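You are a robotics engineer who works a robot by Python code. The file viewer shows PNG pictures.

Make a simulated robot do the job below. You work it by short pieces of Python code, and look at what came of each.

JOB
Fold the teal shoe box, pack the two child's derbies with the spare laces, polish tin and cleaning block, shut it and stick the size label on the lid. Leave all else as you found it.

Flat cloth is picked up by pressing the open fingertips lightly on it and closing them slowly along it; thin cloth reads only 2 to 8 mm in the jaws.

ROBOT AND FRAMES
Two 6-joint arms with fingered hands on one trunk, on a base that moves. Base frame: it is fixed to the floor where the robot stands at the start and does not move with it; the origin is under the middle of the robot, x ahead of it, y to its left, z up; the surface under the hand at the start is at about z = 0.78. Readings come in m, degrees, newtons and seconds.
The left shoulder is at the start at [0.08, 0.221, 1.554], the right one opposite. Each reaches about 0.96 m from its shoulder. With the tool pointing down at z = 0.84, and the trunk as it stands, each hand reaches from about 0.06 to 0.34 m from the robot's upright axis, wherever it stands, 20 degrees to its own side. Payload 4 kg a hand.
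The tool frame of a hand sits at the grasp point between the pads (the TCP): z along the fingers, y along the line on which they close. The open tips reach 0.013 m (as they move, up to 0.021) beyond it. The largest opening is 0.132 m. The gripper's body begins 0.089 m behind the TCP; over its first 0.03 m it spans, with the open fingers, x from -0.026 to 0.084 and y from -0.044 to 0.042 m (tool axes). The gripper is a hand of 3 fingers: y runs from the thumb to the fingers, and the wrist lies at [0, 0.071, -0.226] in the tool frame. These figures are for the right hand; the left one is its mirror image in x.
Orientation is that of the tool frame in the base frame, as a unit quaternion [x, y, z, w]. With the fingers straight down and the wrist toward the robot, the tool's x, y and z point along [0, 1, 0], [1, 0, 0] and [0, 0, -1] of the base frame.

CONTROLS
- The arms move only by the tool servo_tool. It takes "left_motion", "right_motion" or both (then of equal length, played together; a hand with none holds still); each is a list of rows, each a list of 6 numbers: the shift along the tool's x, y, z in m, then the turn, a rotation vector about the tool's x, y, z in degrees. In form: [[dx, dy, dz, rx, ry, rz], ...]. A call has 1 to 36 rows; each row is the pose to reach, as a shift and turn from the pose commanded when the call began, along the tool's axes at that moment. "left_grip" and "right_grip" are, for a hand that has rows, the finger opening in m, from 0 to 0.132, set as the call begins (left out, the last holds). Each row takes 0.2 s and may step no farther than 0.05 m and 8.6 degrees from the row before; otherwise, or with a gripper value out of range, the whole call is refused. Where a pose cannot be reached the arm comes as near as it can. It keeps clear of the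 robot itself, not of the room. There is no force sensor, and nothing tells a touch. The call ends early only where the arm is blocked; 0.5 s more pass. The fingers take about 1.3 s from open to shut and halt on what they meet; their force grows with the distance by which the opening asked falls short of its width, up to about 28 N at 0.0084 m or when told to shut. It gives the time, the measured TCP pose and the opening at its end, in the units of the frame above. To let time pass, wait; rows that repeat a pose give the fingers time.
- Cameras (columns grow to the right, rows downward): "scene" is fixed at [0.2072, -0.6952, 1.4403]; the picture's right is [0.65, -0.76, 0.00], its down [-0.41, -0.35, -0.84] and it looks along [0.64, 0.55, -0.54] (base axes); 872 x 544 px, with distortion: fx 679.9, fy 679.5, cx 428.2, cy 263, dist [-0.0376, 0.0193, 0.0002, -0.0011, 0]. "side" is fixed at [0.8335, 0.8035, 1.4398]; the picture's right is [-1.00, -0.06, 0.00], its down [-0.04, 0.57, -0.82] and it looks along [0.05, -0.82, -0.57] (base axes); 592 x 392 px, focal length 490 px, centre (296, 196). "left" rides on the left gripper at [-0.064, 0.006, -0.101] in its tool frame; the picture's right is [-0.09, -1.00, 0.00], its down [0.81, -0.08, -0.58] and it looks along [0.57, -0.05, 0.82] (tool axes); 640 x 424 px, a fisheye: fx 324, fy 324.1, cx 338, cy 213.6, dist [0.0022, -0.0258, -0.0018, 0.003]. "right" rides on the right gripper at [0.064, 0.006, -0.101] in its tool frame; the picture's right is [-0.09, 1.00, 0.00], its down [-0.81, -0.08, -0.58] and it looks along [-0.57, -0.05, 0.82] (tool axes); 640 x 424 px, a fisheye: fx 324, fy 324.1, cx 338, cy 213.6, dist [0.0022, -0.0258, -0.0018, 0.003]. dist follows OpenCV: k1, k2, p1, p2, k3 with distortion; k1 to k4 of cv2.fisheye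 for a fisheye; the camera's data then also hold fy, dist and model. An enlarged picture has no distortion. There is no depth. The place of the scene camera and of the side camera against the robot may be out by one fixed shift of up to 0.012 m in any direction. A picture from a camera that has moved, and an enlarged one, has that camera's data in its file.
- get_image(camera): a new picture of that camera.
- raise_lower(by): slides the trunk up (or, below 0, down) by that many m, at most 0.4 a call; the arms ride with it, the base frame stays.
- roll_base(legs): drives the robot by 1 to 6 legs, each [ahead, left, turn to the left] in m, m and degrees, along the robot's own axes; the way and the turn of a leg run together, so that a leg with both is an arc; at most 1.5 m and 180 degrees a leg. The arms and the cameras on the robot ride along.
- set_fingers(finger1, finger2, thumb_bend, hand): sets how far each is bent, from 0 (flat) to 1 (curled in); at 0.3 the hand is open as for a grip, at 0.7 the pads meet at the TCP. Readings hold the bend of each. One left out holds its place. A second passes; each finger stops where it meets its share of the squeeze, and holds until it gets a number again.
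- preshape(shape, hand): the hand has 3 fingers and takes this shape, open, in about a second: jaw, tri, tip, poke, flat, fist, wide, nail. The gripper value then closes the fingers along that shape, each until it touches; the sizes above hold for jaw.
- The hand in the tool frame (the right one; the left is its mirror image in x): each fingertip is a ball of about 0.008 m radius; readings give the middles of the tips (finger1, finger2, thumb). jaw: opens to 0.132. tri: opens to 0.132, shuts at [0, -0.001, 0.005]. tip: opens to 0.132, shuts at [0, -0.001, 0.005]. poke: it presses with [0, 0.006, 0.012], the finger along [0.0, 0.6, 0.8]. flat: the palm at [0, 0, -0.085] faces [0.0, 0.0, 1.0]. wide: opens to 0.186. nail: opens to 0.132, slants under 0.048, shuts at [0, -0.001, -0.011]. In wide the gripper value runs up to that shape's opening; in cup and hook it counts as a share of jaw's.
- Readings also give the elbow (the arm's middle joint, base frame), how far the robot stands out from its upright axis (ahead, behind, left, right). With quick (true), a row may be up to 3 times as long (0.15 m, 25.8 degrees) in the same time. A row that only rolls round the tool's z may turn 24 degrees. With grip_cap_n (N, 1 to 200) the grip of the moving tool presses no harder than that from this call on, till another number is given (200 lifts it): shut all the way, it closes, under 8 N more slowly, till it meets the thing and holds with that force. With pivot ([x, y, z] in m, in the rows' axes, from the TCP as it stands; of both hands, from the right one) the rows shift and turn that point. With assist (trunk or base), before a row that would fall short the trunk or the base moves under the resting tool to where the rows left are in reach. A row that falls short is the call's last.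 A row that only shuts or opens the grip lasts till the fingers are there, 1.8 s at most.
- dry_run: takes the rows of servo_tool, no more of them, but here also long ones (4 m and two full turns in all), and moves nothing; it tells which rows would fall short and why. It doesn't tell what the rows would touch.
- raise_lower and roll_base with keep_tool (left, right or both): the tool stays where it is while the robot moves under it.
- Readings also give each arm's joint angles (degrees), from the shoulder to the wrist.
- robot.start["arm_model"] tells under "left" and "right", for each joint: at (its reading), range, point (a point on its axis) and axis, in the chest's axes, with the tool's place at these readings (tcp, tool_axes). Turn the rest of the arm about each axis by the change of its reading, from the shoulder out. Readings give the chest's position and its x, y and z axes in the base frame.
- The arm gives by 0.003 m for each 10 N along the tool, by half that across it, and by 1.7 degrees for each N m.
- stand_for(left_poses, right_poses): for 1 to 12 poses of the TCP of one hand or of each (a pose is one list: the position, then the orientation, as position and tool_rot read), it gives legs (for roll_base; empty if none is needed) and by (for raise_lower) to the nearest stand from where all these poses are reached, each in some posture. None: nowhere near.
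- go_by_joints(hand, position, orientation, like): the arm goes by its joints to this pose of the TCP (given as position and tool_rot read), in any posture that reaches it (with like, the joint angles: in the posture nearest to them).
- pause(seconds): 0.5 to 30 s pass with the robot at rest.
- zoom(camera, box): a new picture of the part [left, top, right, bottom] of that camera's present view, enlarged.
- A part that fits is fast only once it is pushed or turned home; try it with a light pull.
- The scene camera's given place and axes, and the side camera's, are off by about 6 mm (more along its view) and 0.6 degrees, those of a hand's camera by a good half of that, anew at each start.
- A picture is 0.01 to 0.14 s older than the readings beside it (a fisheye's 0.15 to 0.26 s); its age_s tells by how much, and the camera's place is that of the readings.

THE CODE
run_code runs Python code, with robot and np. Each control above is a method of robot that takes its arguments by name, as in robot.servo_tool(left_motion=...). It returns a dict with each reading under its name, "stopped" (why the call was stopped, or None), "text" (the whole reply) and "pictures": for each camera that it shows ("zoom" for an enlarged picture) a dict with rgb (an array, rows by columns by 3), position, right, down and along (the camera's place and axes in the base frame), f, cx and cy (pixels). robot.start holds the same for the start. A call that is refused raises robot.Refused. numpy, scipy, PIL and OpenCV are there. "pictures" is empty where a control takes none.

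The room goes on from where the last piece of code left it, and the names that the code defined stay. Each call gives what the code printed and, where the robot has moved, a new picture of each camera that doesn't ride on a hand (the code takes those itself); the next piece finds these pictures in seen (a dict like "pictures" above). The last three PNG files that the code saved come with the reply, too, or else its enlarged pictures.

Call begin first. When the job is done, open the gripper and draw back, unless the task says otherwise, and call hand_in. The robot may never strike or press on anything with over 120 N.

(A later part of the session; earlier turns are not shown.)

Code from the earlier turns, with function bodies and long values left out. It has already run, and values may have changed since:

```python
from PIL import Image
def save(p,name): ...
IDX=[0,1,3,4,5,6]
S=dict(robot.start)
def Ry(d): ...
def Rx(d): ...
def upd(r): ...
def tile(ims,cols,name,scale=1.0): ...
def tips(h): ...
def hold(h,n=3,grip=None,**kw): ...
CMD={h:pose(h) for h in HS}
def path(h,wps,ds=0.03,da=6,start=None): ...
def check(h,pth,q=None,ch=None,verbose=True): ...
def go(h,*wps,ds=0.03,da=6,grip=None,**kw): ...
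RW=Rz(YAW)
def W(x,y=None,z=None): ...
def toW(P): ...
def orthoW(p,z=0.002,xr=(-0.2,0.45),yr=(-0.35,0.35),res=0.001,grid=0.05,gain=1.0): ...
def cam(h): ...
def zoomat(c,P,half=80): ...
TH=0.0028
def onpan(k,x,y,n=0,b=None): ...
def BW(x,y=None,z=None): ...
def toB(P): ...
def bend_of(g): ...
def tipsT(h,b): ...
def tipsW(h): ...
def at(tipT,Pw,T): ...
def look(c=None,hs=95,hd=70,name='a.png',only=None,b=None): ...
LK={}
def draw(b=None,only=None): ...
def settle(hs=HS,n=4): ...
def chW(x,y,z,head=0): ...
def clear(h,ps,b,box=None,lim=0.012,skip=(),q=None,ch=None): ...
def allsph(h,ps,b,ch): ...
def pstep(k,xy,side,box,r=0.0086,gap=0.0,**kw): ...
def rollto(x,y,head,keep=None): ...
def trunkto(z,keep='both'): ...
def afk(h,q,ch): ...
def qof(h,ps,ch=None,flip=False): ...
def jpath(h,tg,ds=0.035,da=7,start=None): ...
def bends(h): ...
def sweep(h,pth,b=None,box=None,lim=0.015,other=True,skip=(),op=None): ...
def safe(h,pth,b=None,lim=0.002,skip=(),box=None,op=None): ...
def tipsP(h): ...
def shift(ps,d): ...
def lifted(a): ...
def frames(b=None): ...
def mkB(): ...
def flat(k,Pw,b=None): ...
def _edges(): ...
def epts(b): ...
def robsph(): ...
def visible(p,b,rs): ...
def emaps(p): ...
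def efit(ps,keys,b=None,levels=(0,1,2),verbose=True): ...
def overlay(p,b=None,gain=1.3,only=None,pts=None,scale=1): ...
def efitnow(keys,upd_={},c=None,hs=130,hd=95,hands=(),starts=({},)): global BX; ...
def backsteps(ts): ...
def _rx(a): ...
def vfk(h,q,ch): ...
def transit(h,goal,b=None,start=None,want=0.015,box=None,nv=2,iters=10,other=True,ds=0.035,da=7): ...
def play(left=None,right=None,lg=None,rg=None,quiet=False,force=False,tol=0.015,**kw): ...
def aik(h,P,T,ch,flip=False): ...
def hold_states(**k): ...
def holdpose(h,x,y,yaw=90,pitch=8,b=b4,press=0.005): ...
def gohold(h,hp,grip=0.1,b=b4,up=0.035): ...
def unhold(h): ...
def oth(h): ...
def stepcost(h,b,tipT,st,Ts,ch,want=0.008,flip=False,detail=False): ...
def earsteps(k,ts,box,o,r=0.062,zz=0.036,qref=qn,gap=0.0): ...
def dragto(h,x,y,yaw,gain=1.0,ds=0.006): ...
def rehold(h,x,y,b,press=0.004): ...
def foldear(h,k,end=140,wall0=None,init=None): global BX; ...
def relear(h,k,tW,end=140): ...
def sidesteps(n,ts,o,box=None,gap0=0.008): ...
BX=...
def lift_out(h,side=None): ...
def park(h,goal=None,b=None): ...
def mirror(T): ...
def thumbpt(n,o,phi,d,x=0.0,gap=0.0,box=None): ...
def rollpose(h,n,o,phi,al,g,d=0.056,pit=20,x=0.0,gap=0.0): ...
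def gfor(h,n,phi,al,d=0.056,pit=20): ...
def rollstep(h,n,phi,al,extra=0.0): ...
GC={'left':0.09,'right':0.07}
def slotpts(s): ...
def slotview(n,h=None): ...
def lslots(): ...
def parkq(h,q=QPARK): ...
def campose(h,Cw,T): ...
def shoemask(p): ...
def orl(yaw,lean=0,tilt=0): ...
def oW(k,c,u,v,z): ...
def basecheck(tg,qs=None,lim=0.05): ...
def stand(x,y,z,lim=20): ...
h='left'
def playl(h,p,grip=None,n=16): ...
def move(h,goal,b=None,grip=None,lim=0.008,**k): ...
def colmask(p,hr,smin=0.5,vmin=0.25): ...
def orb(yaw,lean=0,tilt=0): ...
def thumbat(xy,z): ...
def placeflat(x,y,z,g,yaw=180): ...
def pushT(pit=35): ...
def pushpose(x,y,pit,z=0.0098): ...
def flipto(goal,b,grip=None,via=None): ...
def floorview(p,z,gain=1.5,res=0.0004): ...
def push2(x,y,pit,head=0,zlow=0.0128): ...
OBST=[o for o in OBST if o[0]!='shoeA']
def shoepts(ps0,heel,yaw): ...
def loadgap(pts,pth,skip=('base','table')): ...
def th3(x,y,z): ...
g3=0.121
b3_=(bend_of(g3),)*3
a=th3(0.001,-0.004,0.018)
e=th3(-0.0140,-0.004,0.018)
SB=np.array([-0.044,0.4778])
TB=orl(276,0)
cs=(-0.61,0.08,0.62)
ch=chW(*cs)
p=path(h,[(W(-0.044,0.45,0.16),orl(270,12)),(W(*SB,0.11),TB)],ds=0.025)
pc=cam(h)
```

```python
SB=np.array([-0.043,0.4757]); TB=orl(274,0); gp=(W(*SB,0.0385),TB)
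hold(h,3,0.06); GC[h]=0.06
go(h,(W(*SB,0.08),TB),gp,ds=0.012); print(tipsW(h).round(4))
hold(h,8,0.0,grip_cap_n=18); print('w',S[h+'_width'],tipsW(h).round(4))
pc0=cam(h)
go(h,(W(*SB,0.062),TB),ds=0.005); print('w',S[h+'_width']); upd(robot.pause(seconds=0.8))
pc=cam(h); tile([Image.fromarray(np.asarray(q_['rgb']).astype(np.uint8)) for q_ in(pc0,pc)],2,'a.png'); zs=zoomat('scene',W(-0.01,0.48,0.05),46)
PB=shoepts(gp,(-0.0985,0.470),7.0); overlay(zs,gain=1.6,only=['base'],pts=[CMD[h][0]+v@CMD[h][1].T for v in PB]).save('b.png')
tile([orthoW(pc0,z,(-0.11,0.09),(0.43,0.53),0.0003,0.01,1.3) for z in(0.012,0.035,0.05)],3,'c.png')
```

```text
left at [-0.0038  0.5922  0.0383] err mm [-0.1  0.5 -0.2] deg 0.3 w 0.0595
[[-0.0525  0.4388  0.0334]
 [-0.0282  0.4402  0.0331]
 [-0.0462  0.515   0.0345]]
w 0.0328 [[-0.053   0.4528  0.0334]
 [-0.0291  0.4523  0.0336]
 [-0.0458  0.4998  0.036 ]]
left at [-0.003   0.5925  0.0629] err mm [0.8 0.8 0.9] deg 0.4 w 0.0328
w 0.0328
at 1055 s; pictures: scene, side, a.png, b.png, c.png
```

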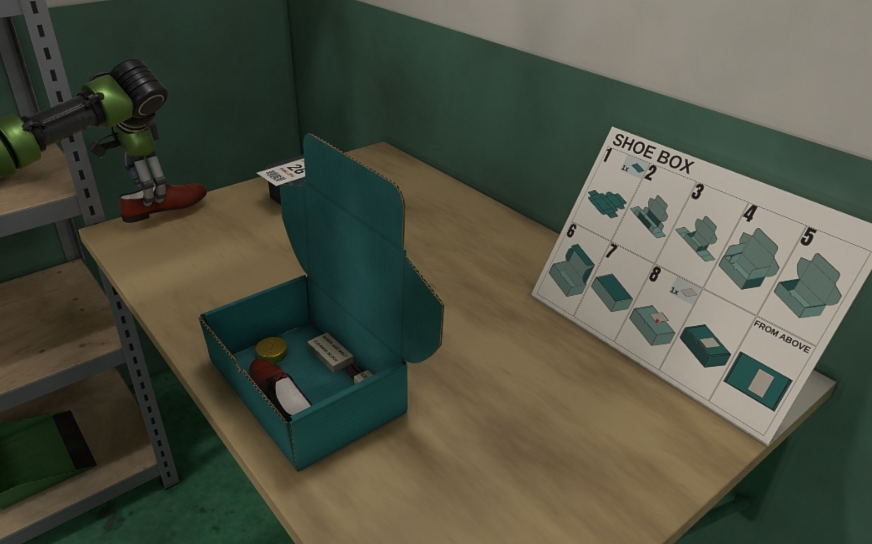

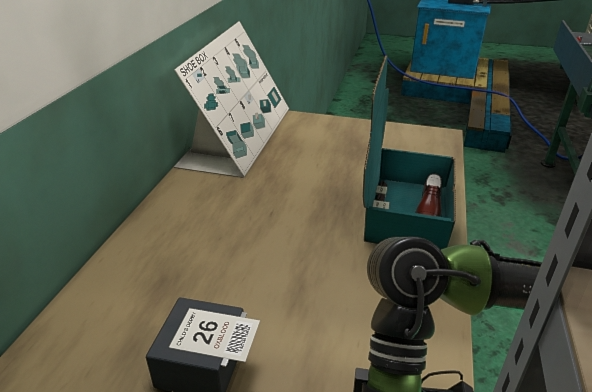

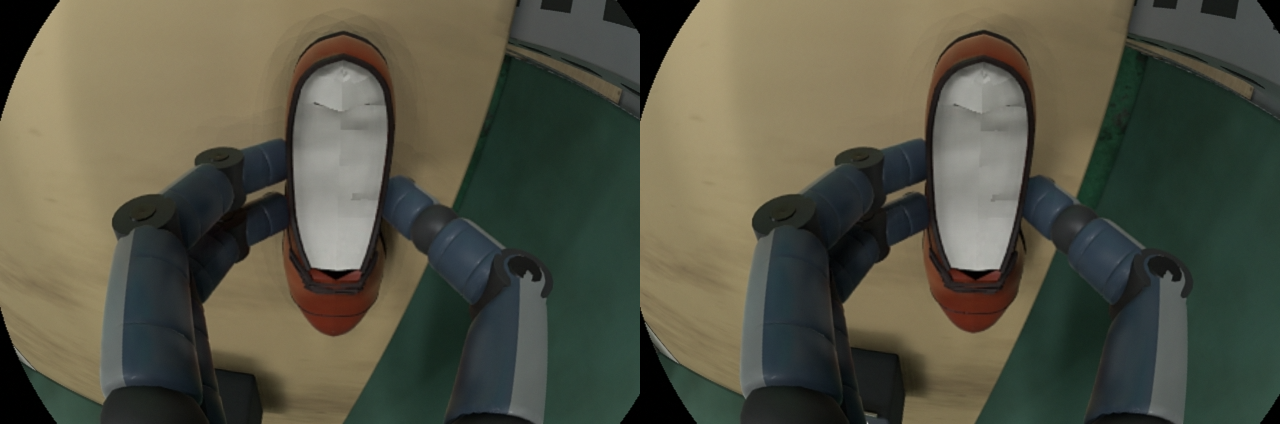

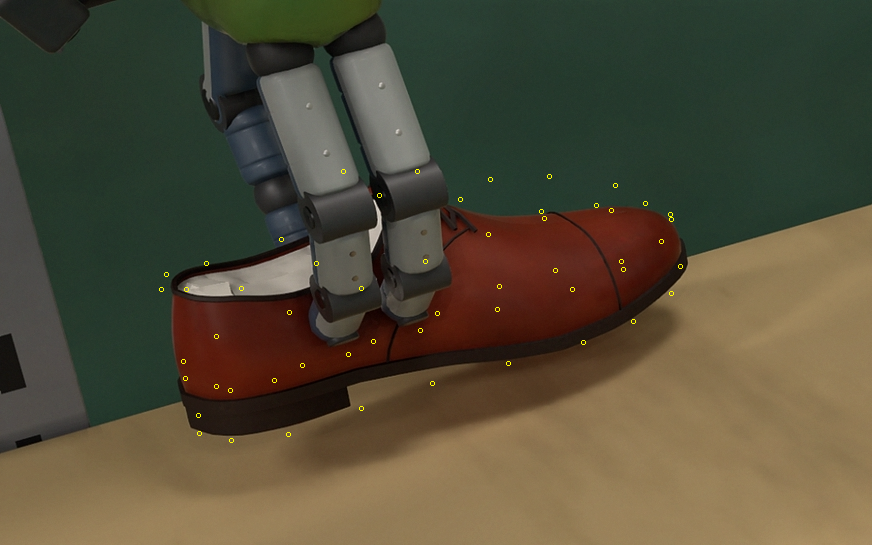

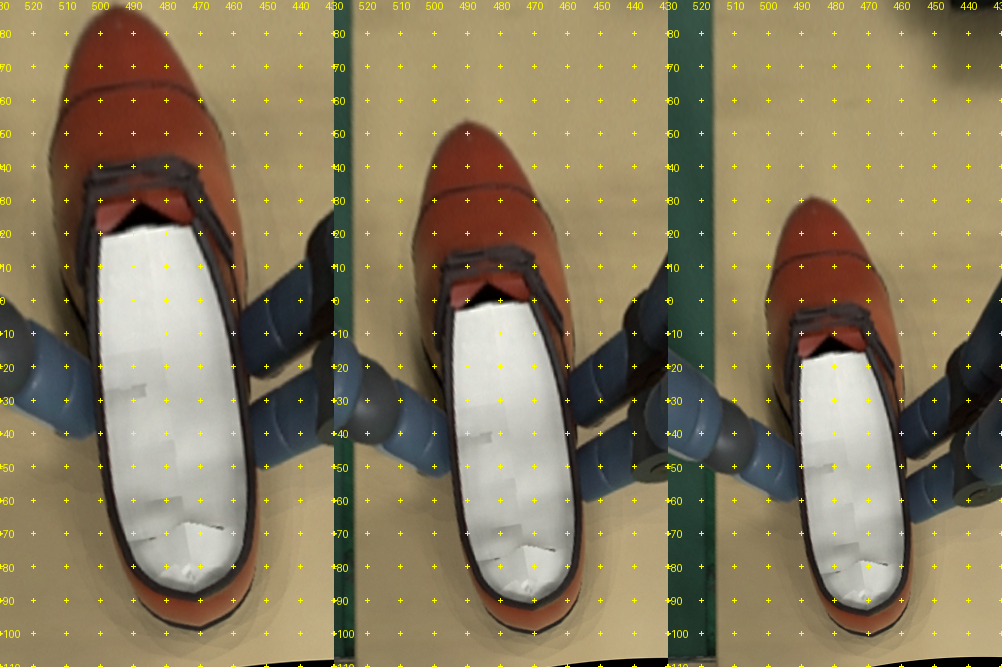

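```python
OBST=[o for o in OBST if o[0]!='shoeB']
Tq=orb(177,0); dn=(BW(0.0155,0.012,0.0385+TH+0.001),Tq)
sb=toB(dn[0]+PB@dn[1].T); print(sb.min(0).round(4),sb.max(0).round(4),'to tin',np.hypot(sb[:,0]+0.005,sb[:,1]+-0.087).min()-0.0225)
p=path(h,[(W(*SB,0.10),TB),(W(-0.05,0.40,0.15),orl(255)),(W(-0.07,0.24,0.165),orl(220)),(W(-0.06,0.08,0.165),orl(192)),shift(dn,[-0.02,0,0.115]),shift(dn,[-0.003,0,0.075]),shift(dn,[-0.001,0,0.028])],ds=0.02,da=4)
check(h,p+[dn]); loadgap(PB,p+[dn]); safe(h,p+[dn],(bend_of(0.04),)*3,lim=0.001)
playl(h,p); print(S[h+'_width']); settle(h,2); upd(robot.pause(seconds=0.5))
pts_=[CMD[h][0]+v@CMD[h][1].T for v in PB]
look(); LK['left']=cam(h); overlay(LK['side'],pts=pts_,scale=1.47).save('b.png'); overlay(LK['left'],pts=pts_).save('c.png')
```

```text
[-0.0124 -0.1052  0.0038] [0.0456 0.0678 0.0698] to tin 0.003554583774228244
check left n 42 margin 18@6 err 0.0001 maxstep 7 [ -42.   38.    0.   44.  -30.  -54. -129.]
load {'oR': (21, 37), 'sR': (16, 38), 'iR': (12, 41), 'eBR': (18, 38), 'eFR': (28, 40)}
sweep left n 42 mg 18 {'lid': (3, 'th.1', 41), 'B': (3, 'th.1', 41)}
left at [0.0169 0.0119 0.073 ] err mm [ 2.4 -0.1  2.7] deg 0.3 w 0.032
0.032
settle {'left': [2.2, 0.4, 1.3]}
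at 1068 s; pictures: scene, side, a.png, b.png, c.png
```

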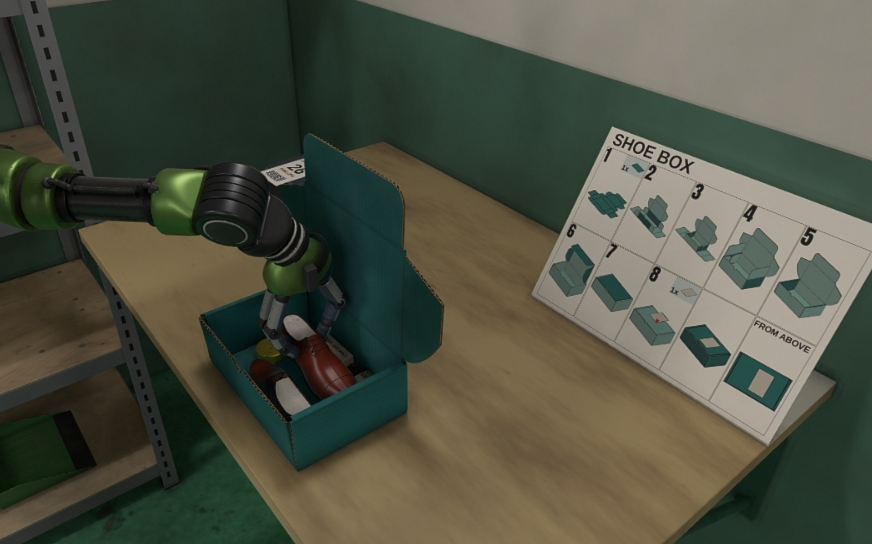

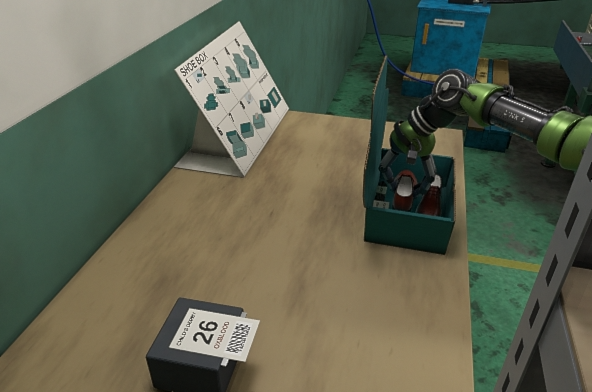

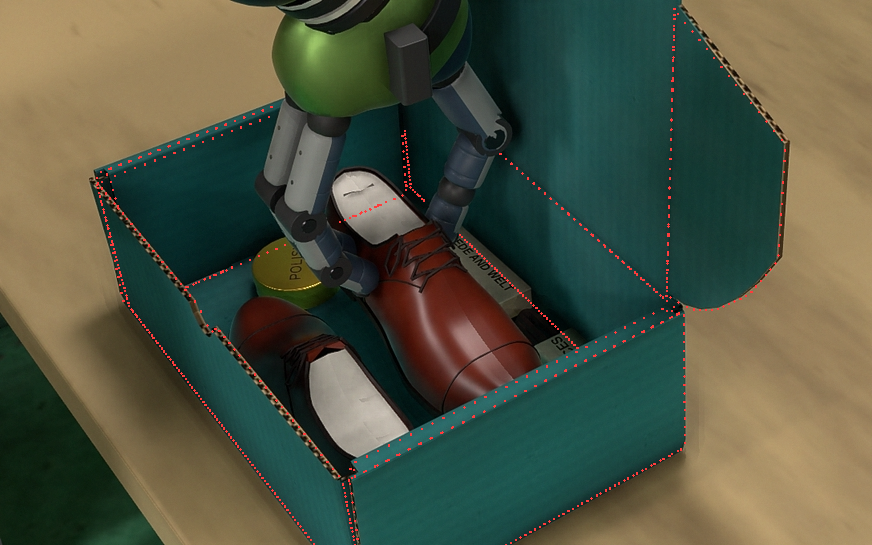

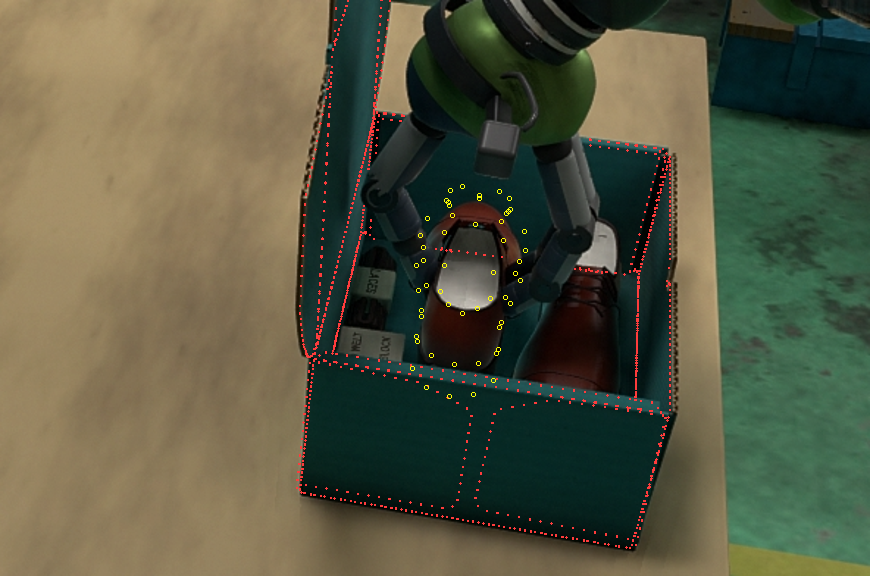

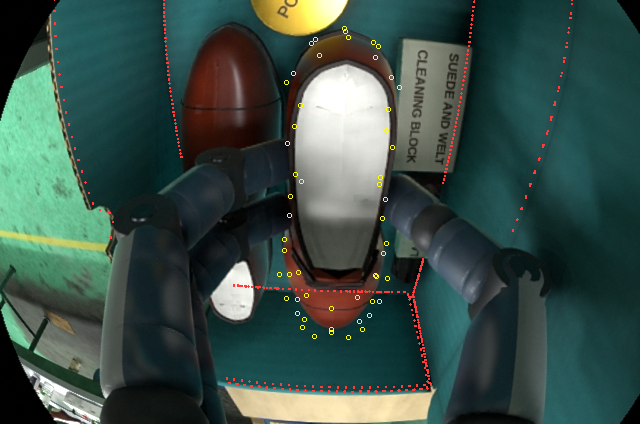

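```python
go(h,dn,ds=0.004); hold(h,4,0.042); GC[h]=0.042; print(S[h+'_width'],toB(tipsP(h)).round(4))
go(h,shift(dn,[0,0,0.022]),ds=0.006,quiet=True); go(h,shift(dn,[-0.008,0,0.05]),shift(dn,[-0.02,0,0.09]),ds=0.015,quiet=True)
go(h,(BW(-0.02,0.0,0.15),orb(178,-25)),quiet=True,grip=0.12); GC[h]=0.12; upd(robot.pause(seconds=0.8))
efitnow(['x','y','yaw'],hands=('left',))
tile([floorview(LK['left'],0.012),floorview(LK['left'],0.052)],2,'c.png'); print(toB(LK['left']['position']))
```

```text
left at [0.0163 0.0119 0.0436] err mm [ 0.8 -0.1  1.3] deg 0.3 w 0.0319
0.0421 [[-0.0121  0.0255  0.0388]
 [-0.0125  0.0019  0.0377]
 [ 0.0461  0.0101  0.0392]]
efit {'x': -0.0395, 'y': -0.1155, 'yaw': 0.1} score 673
[-0.0249  0.0145  0.2674]
at 1076 s; pictures: scene, side, a.png, b.png, c.png
```

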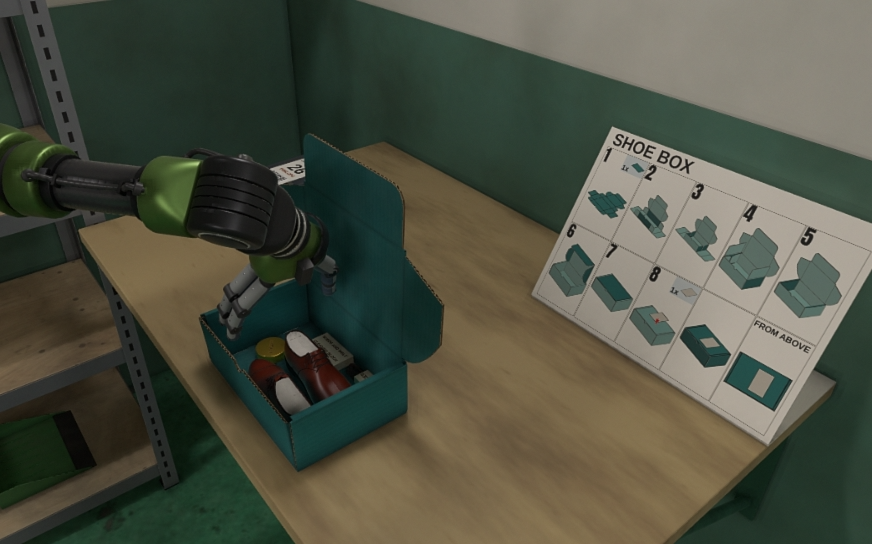

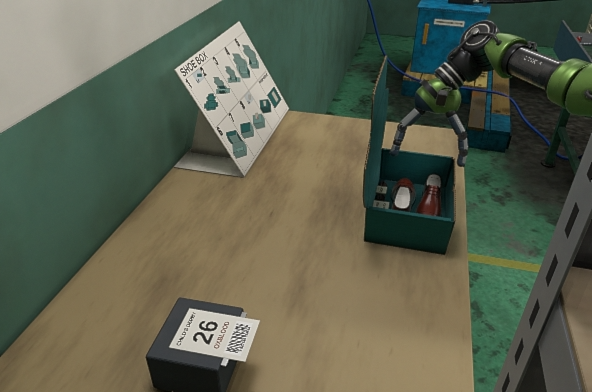

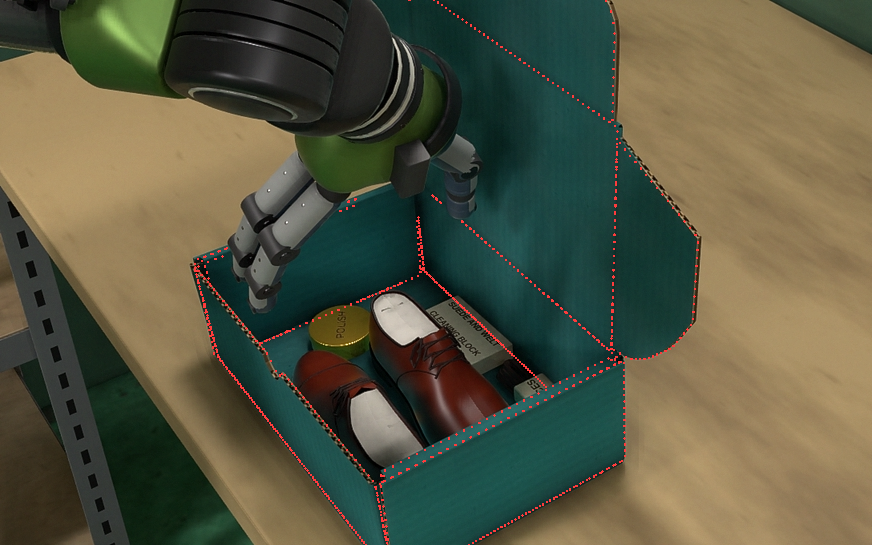

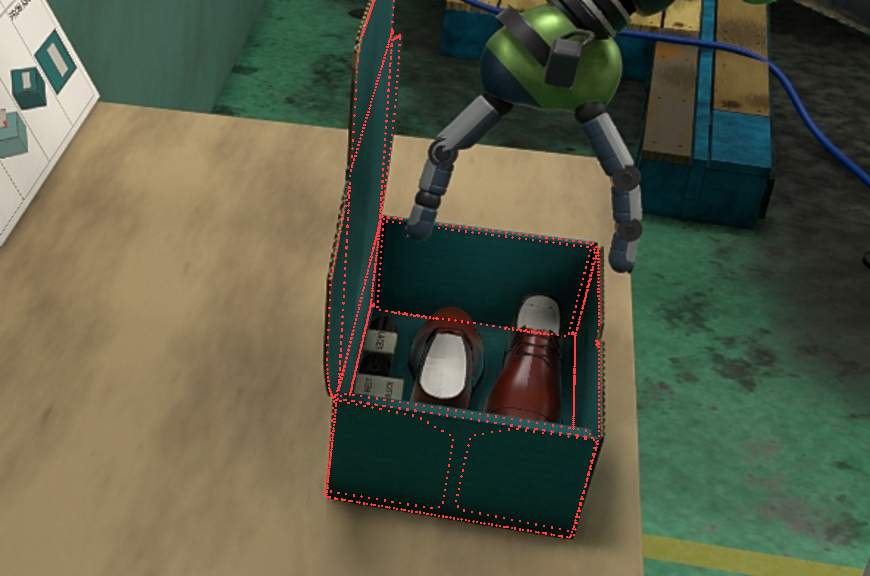

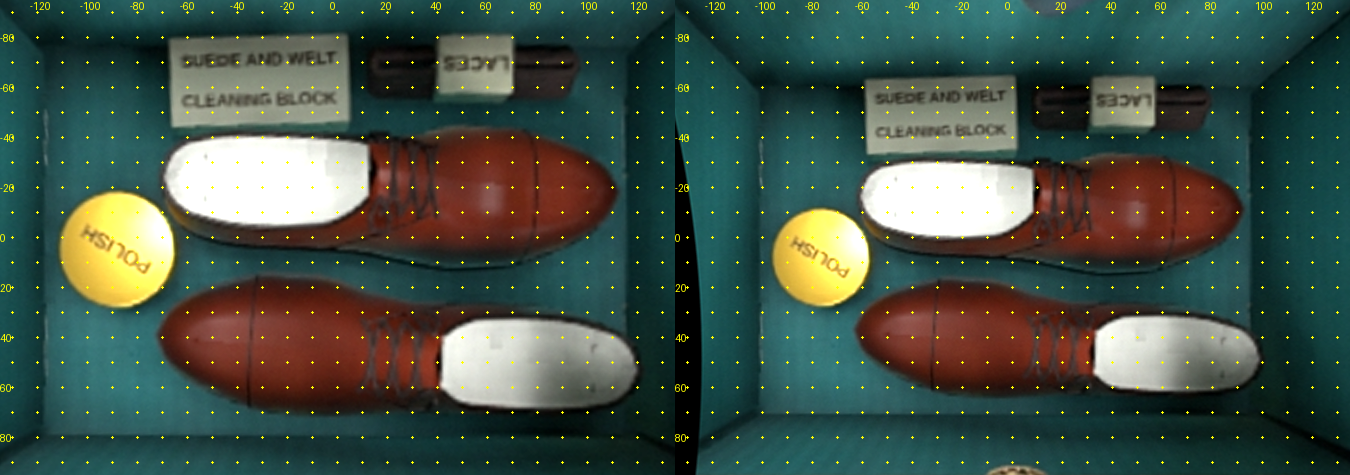

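```python
bc=(0.69,0.69,0.69); tc=np.array([0,0,0.0045])
def tuckpose(t,d=0.060,y0=0.0,lid=-2.5,lead=0,lean=0,back=0.0):
    b=dict(BX,lid=lid,tuck=t); R,_=frames(b)['tuck']; p=W(onpan('tuck',0.325+d+back,y0,0,b))
    z=RW@-R[:,0]; y=RW@R[:,2]; T=np.c_[np.cross(y,z),y,z]@Rx(lead)@Ry(lean)
    return at(tc,p,T),b
print((RW.T@tuckpose(0,lead=10)[0][1][:,2]).round(2),(RW.T@tuckpose(10)[0][1][:,2]).round(2))
res=[]
for cx in(-0.72,-0.66,-0.60,-0.54):
  for cy in(-0.115,-0.05,0.03):
    for cz in(0.6,0.68,0.76):
      for lean in(-25,0,25):
        ch=chW(cx,cy,cz,0); Q=[qof('left',tuckpose(t,lead=ld,lean=lean)[0],ch) for t,ld in[(0,8),(20,8),(40,4),(60,0),(80,-4),(100,-8)]]
        qq=np.array([q for q,m in Q]); res.append((min(min(m for q,m in Q),(-qq[:,5]).min()-10),cx,cy,cz,lean,np.abs(np.diff(qq,axis=0)).max().round(),qq[0][IDX].round().astype(int).tolist(),qq[-1][IDX].round().astype(int).tolist()))
res.sort(key=lambda r:-r[0]+(r[5]>60)*50)
for r in res[:10]: print(r)
```

```text
[ 0.13  0.   -0.99] [ 0.13  0.   -0.99]
(np.float64(17.118091991231793), -0.66, 0.03, 0.6, 0, np.float64(34.0), [-34, 55, 59, -24, -76, -148], [-47, 21, 58, -142, -66, -52])
(np.float64(15.412191846808838), -0.72, -0.05, 0.6, 0, np.float64(44.0), [-25, 58, 54, -19, -70, -155], [-35, 20, 60, -149, -59, -42])
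(np.float64(14.637500803957039), -0.66, -0.05, 0.6, -25, np.float64(25.0), [-35, 56, 53, -43, -81, -157], [-46, 27, 48, -133, -85, -68])
(np.float64(14.507938185274035), -0.6, 0.03, 0.6, -25, np.float64(26.0), [-44, 57, 51, -46, -86, -151], [-56, 34, 37, -130, -96, -70])
(np.float64(13.02797195707474), -0.66, -0.115, 0.68, -25, np.float64(30.0), [-30, 45, 61, -41, -75, -159], [-41, 27, 35, -135, -91, -54])
(np.float64(12.24723365719069), -0.72, -0.115, 0.6, -25, np.float64(29.0), [-28, 61, 44, -40, -73, -160], [-37, 28, 48, -136, -78, -61])
(np.float64(10.678804081443332), -0.72, -0.115, 0.6, 0, np.float64(54.0), [-20, 53, 64, -15, -74, -161], [-29, 14, 69, -152, -53, -37])
(np.float64(9.87393387568617), -0.6, -0.05, 0.68, -25, np.float64(32.0), [-38, 43, 65, -44, -82, -154], [-51, 28, 32, -131, -99, -59])
(np.float64(8.694572521621645), -0.72, 0.03, 0.6, 0, np.float64(36.0), [-31, 69, 31, -25, -61, -144], [-42, 31, 42, -146, -68, -44])
(np.float64(7.4489560724284445), -0.72, -0.115, 0.68, 0, np.float64(47.0), [-20, 48, 58, -16, -64, -159], [-29, 20, 46, -157, -69, -28])
at 1076 s; pictures: none, as the robot has not moved
```

```python
cs=(-0.655,0.02,0.60); ch=chW(*cs); LEAN=-8
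TS=[(0,6),(6,10),(12,12),(20,12),(28,10),(36,8),(44,6),(52,4),(60,2),(68,0),(76,-2),(84,-4),(92,-5),(100,-6)]
for t,ld in [(-1,0)]+TS[::3]+TS[-1:]:
    ps,b=tuckpose(max(t,0),lead=ld,lean=LEAN,back=0.04 if t<0 else 0); q,m=qof(h,ps,ch); print(t,toB(ps[0]).round(3),q[IDX].round().astype(int),round(m),clear(h,ps,bc,b,0.03,q=q,ch=ch,skip=('tuck',)))
go(h,(BW(-0.06,0.05,0.22),orb(180,-10)),grip=0.04); GC[h]=0.04
stand(*cs)
ab=tuckpose(0,lead=4,lean=LEAN,back=0.045)[0]
w1=shift(ab,[-0.09,0,-0.03]); w2=shift(ab,[-0.05,0,0.012])
p=jpath(h,[w1])+path(h,[w2,ab],start=w1,ds=0.02); check(h,p); safe(h,p,(bend_of(0.04),)*3,lim=0.006); playl(h,p); settle(h,2)
efitnow(['x','y','yaw','lid','tuck'],c=BW(0.05,0,0.2),hands=('left',))
```

```text
-1 [ 0.094 -0.001  0.349] [ -34   67   44  -26  -82 -152] 20 {}
0 [ 0.091 -0.001  0.309] [ -35   58   53  -30  -78 -150] 22 {}
20 [ 0.069 -0.001  0.305] [ -42   39   79  -49  -67 -142] 30 {}
44 [ 0.046 -0.001  0.292] [ -46   28   85  -70  -57 -126] 46 {}
68 [ 0.03  -0.001  0.271] [ -49   21   80 -101  -54  -97] 24 {}
92 [ 0.025 -0.001  0.245] [ -49   22   62 -132  -67  -66] 26 {}
100 [ 0.025 -0.001  0.236] [ -48   26   50 -140  -76  -56] 24 {}
left at [-0.06    0.0509  0.2192] err mm [ 0.   0.9 -0.8] deg 0.2 w 0.0473
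basecheck {}
roll None [-0.6559  0.0151  0.6184] [0.0586, 0.1449, -11.4]
basecheck {}
trunk None [-0.6579  0.0143  0.6003]
check left n 11 margin 17@7 err 0.0000 maxstep 6 [ -34.   63.    0.   51.  -28.  -82. -153.]
sweep left n 11 mg 17 {}
left at [ 0.0933 -0.0016  0.355 ] err mm [-0.2 -1.   1.4] deg 0.3 w 0.0403
settle {'left': [-1.0, -1.3, -0.0]}
efit {'x': -0.0395, 'y': -0.1148, 'yaw': 0.0, 'lid': -2.5, 'tuck': 0.4} score 680
at 1086 s; pictures: scene, side, a.png, b.png, c.png
```

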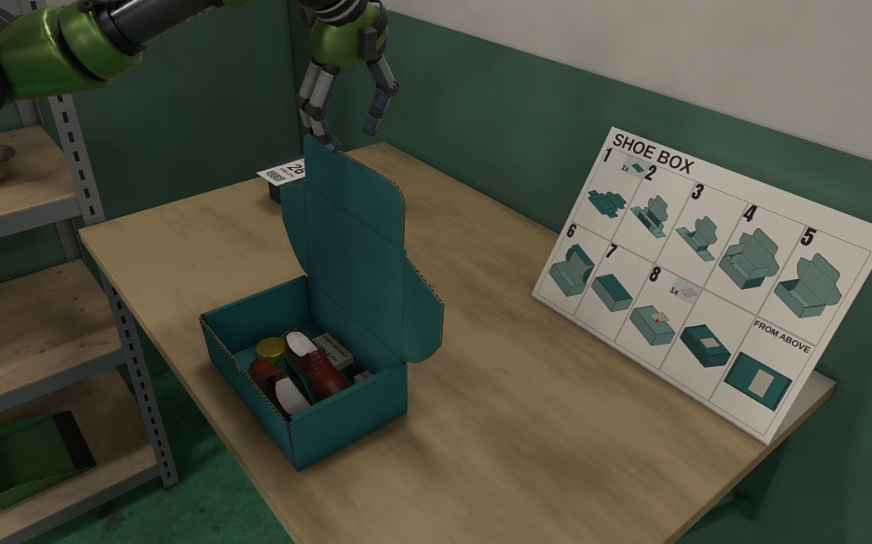

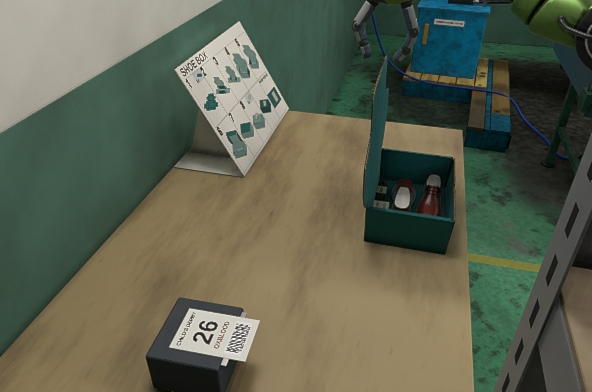

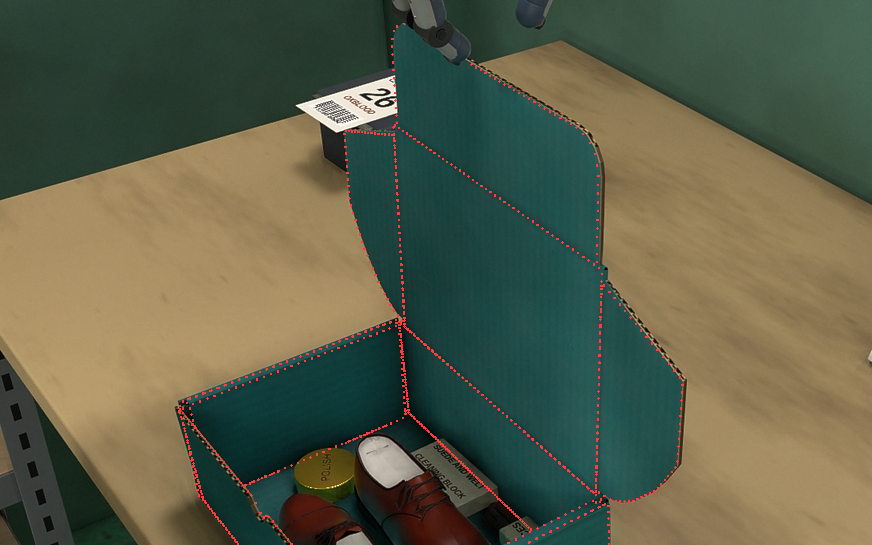

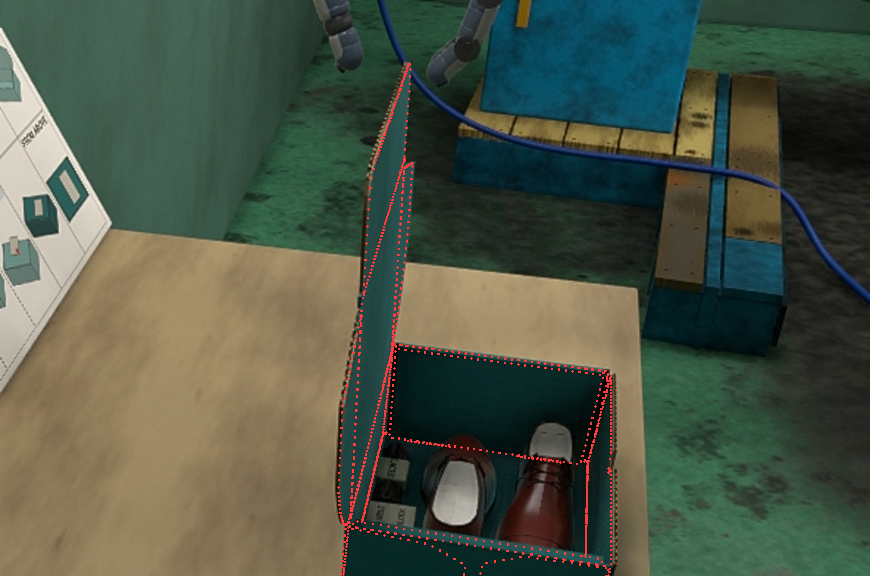

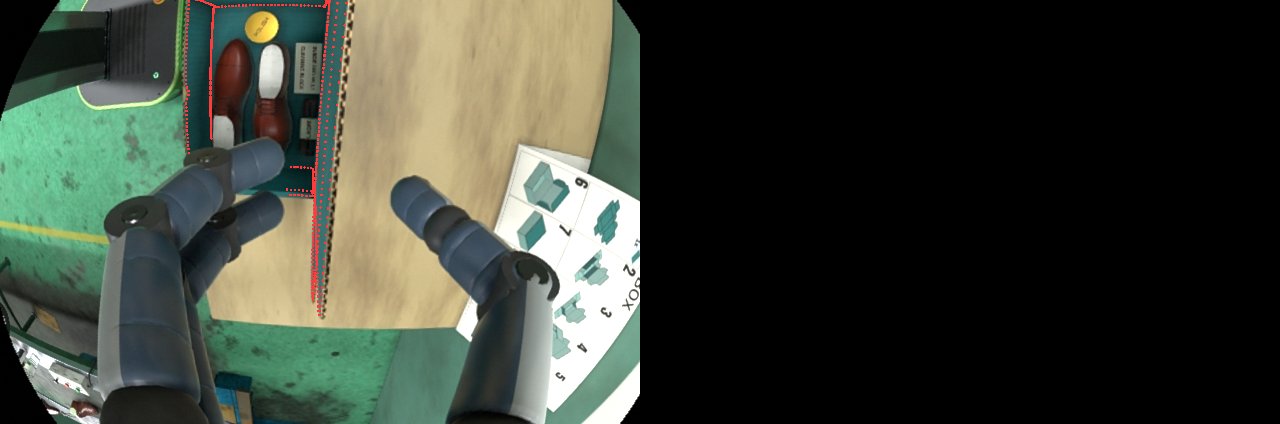

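```python
BX['y']=-0.1155
DT=0.058
go(h,shift(tuckpose(0,DT,lead=2,lean=LEAN)[0],[0.002,0,0]),ds=0.012); hold(h,6,0.0,grip_cap_n=200); GC[h]=0; print(S[h+'_width'],tips(h))
p=path(h,[tuckpose(t,DT,lead=ld,lean=LEAN)[0] for t,ld in TS[:7]],ds=0.006,da=4); play(left=p); print(S[h+'_width'],tips(h))
efitnow(['x','y','yaw','lid','tuck'],dict(tuck=44),c=BW(0.03,0,0.17),starts=({},dict(tuck=30,lid=3),dict(tuck=15,lid=8),dict(tuck=50,lid=-6)))
```

```text
left at [0.0942 0.0005 0.3056] err mm [ 0.7  1.1 -1. ] deg 0.4 w 0.0403
0.0009 [[-0.0125  0.0064  0.005 ]
 [ 0.013   0.0062  0.005 ]
 [-0.0005 -0.0071  0.003 ]]
left at [0.0454 0.0016 0.296 ] err mm [-1.8  2.2  5.3] deg 0.5 w 0.0017
0.0017 [[-0.0116  0.0043  0.0039]
 [ 0.0123  0.0064  0.0045]
 [ 0.0006 -0.0101  0.0035]]
efit {'x': -0.03, 'y': -0.114, 'yaw': -0.2, 'lid': 5.9, 'tuck': 20.9} [523, 523, 524, 522]
at 1095 s; pictures: scene, side, a.png, b.png
```

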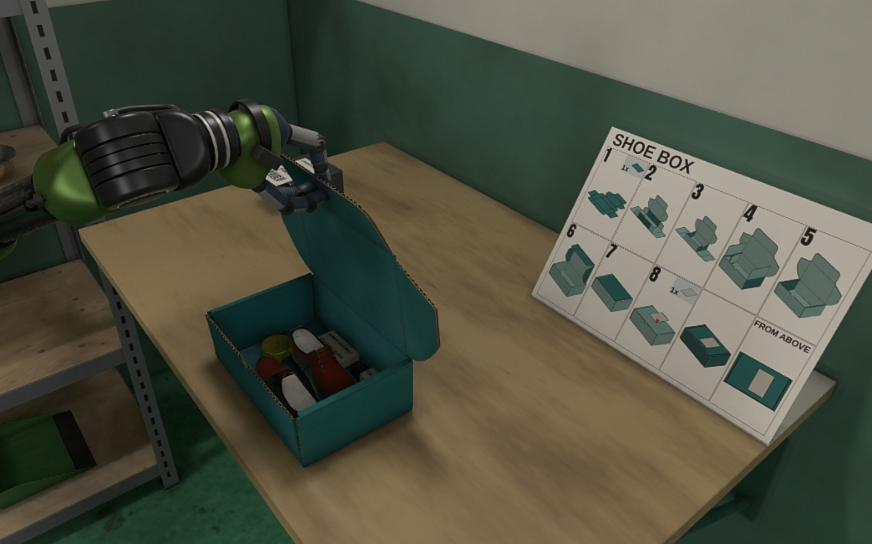

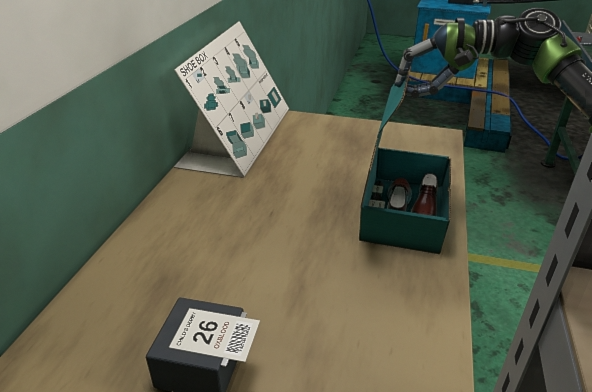

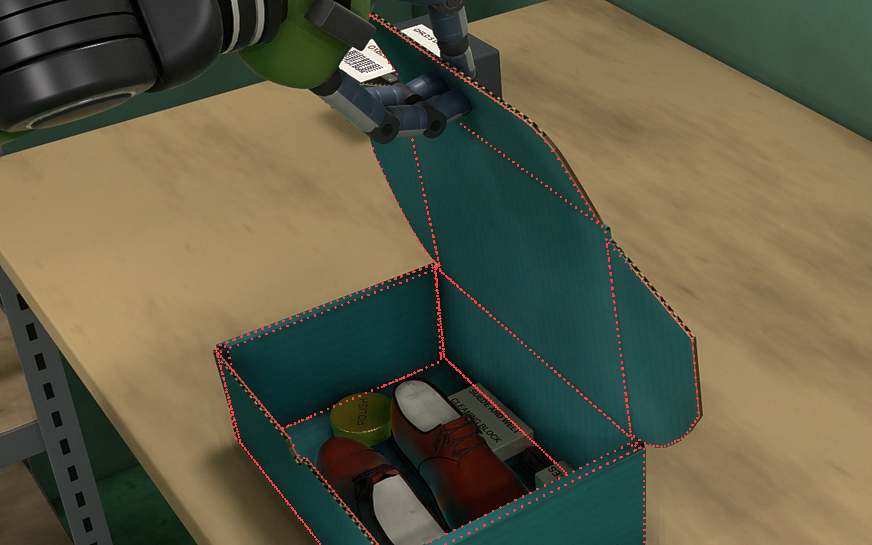

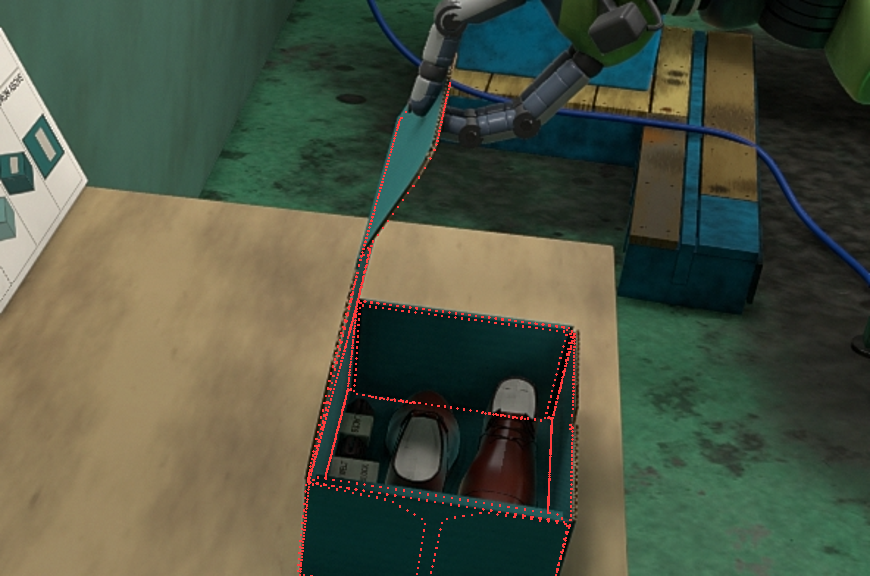

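```python
def tilted(b,th):
    "box tipped back about its rear bottom edge by th degrees"
    b=dict(b); b['pitch']=th; b['z']=0.083*np.sin(np.radians(th)); return b
look(BW(0.0,0,0.12),150,110)
o=[efit([LK['scene'],LK['side']],['x','y','yaw','pitch','z','lid','tuck'],tilted(dict(BX,x=x0),th),verbose=False) for x0,th in[(-0.03,0),(-0.036,3),(-0.04,6)]]
for b in o: print({k:round(b[k],4) for k in['x','y','yaw','pitch','z','lid','tuck','_s']})
b=max(o,key=lambda b:b['_s']); draw(b)
```

```text
{'x': -0.0295, 'y': -0.115, 'yaw': -0.275, 'pitch': -0.45, 'z': 0.0013, 'lid': 5.725, 'tuck': 21.125, '_s': np.float64(556.5195)}
{'x': -0.0295, 'y': -0.115, 'yaw': -0.275, 'pitch': -0.375, 'z': 0.0013, 'lid': 5.9, 'tuck': 20.845, '_s': np.float64(556.8096)}
{'x': -0.0297, 'y': -0.1148, 'yaw': -0.275, 'pitch': -0.15, 'z': 0.0012, 'lid': 6.075, 'tuck': 20.81, '_s': np.float64(556.2192)}
at 1095 s; pictures: a.png, b.png
```

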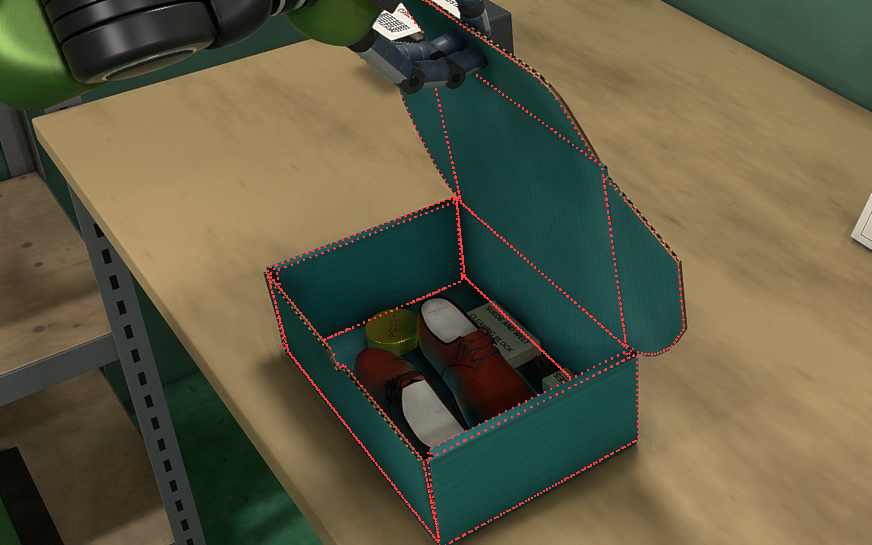

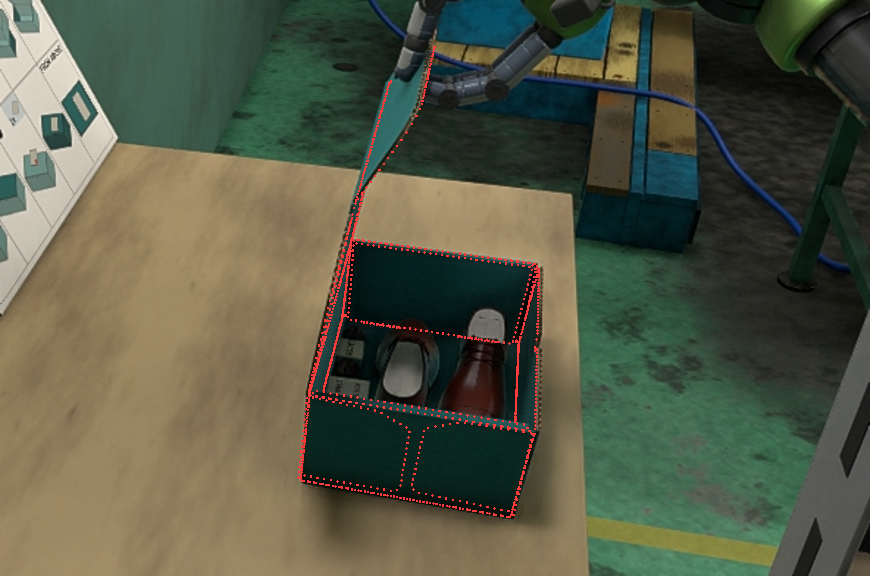

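```python
BX.update(x=-0.0297,y=-0.1148,yaw=-0.27,pitch=0,z=0)
print(np.round((flat('tuck',tipsW(h))-[0.325,0,0])*1000,1))
p=path(h,[tuckpose(t,DT,lid=ld_,lead=ld,lean=LEAN)[0] for t,ld_,ld in[(44,-3,6),(46,-8,8),(52,-10,7),(60,-10,5)]],ds=0.005,da=3); print([toB(x[0]).round(3).tolist() for x in p[::3]]); play(left=p); print(S[h+'_width'],tips(h))
efitnow(['x','y','yaw','lid','tuck'],dict(tuck=55,lid=-9),c=BW(0.03,0,0.15),hs=150,hd=110,starts=({},dict(tuck=40,lid=-3),dict(tuck=25,lid=0),dict(tuck=60,lid=-10)))
print(np.round((flat('tuck',tipsW(h))-[0.325,0,0])*1000,1))
```

```text
[[ 56.8  13.1   6.4]
 [ 52.3 -10.5   6.9]
 [ 60.5   1.   -7.6]]
[[0.041, -0.001, 0.291], [0.053, -0.001, 0.291], [0.065, -0.001, 0.292], [0.062, -0.001, 0.282]]
left at [0.0597 0.0007 0.2873] err mm [-2.   1.3  5.5] deg 0.2 w 0.0019
0.0019 [[-0.0116  0.0043  0.0039]
 [ 0.0113  0.0048  0.0036]
 [ 0.0006 -0.0101  0.0035]]
efit {'x': -0.0297, 'y': -0.1143, 'yaw': -0.2, 'lid': -6.9, 'tuck': 47.3} [557, 556, 557, 557]
[[ 57.2  12.1   6.6]
 [ 54.3 -10.6   6.4]
 [ 59.5  -0.   -7.6]]
at 1097 s; pictures: scene, side, a.png, b.png
```

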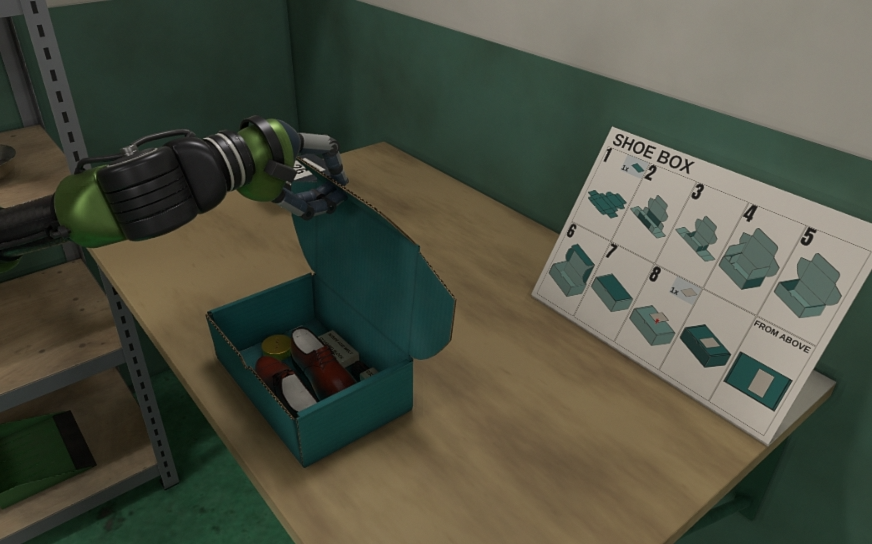

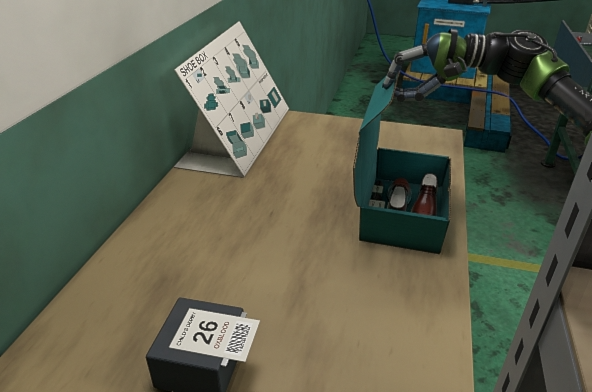

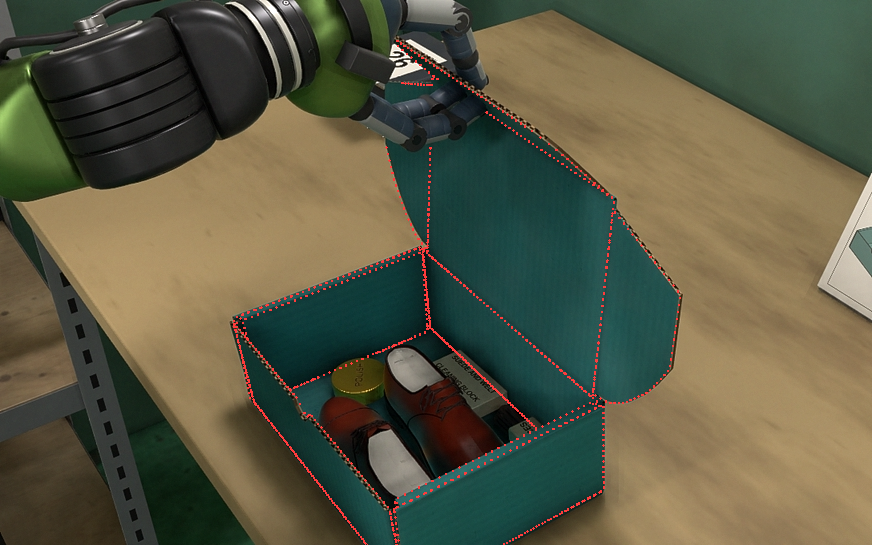

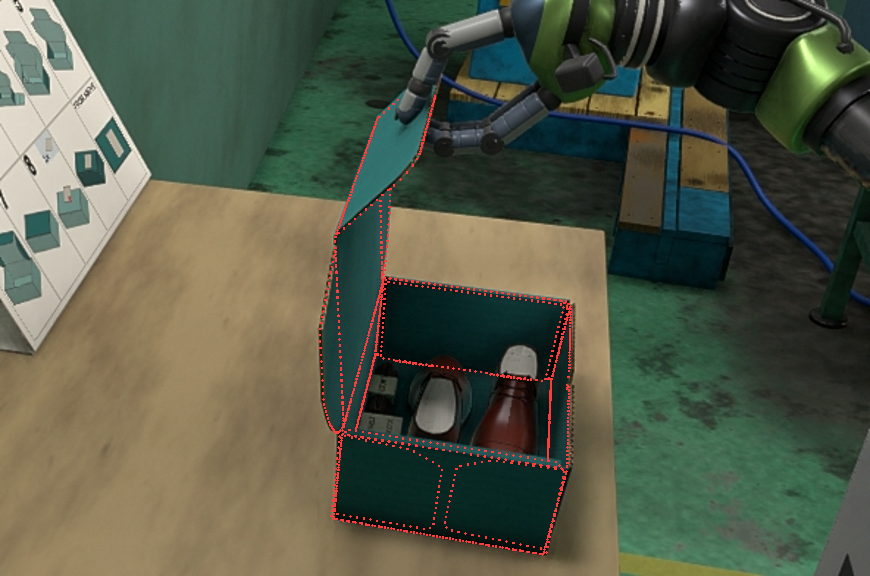

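```python
p=path(h,[tuckpose(t,DT,lid=ld_,lead=ld,lean=LEAN)[0] for t,ld_,ld in[(68,-11,3),(76,-12,1),(84,-13,0),(92,-13,-1)]],ds=0.005,da=3); check(h,p); play(left=p); print(S[h+'_width'],tips(h))
efitnow(['x','y','yaw','lid','tuck'],dict(tuck=85,lid=-12),c=BW(0.03,0,0.15),hs=150,hd=110,starts=({},dict(tuck=78,lid=-9),dict(tuck=90,lid=-14)))
print(np.round((flat('tuck',tipsW(h))-[0.325,0,0])*1000,1))
```

```text
check left n 9 margin 39@8 err 0.0000 maxstep 7 [ -45.   25.    0.   63. -125.  -58.  -70.]
left at [0.0557 0.0002 0.257 ] err mm [-1.   0.8  4.7] deg 0.2 w 0.0025
0.0025 [[-0.0122  0.005   0.0036]
 [ 0.0118  0.0057  0.0045]
 [ 0.0001 -0.0083  0.0025]]
efit {'x': -0.0297, 'y': -0.1145, 'yaw': -0.0, 'lid': -12.0, 'tuck': 86.0} [554, 553, 553]
[[ 59.5  12.9   5.8]
 [ 55.2 -10.8   6.3]
 [ 59.8   0.5  -7.5]]
at 1100 s; pictures: scene, side, a.png, b.png
```

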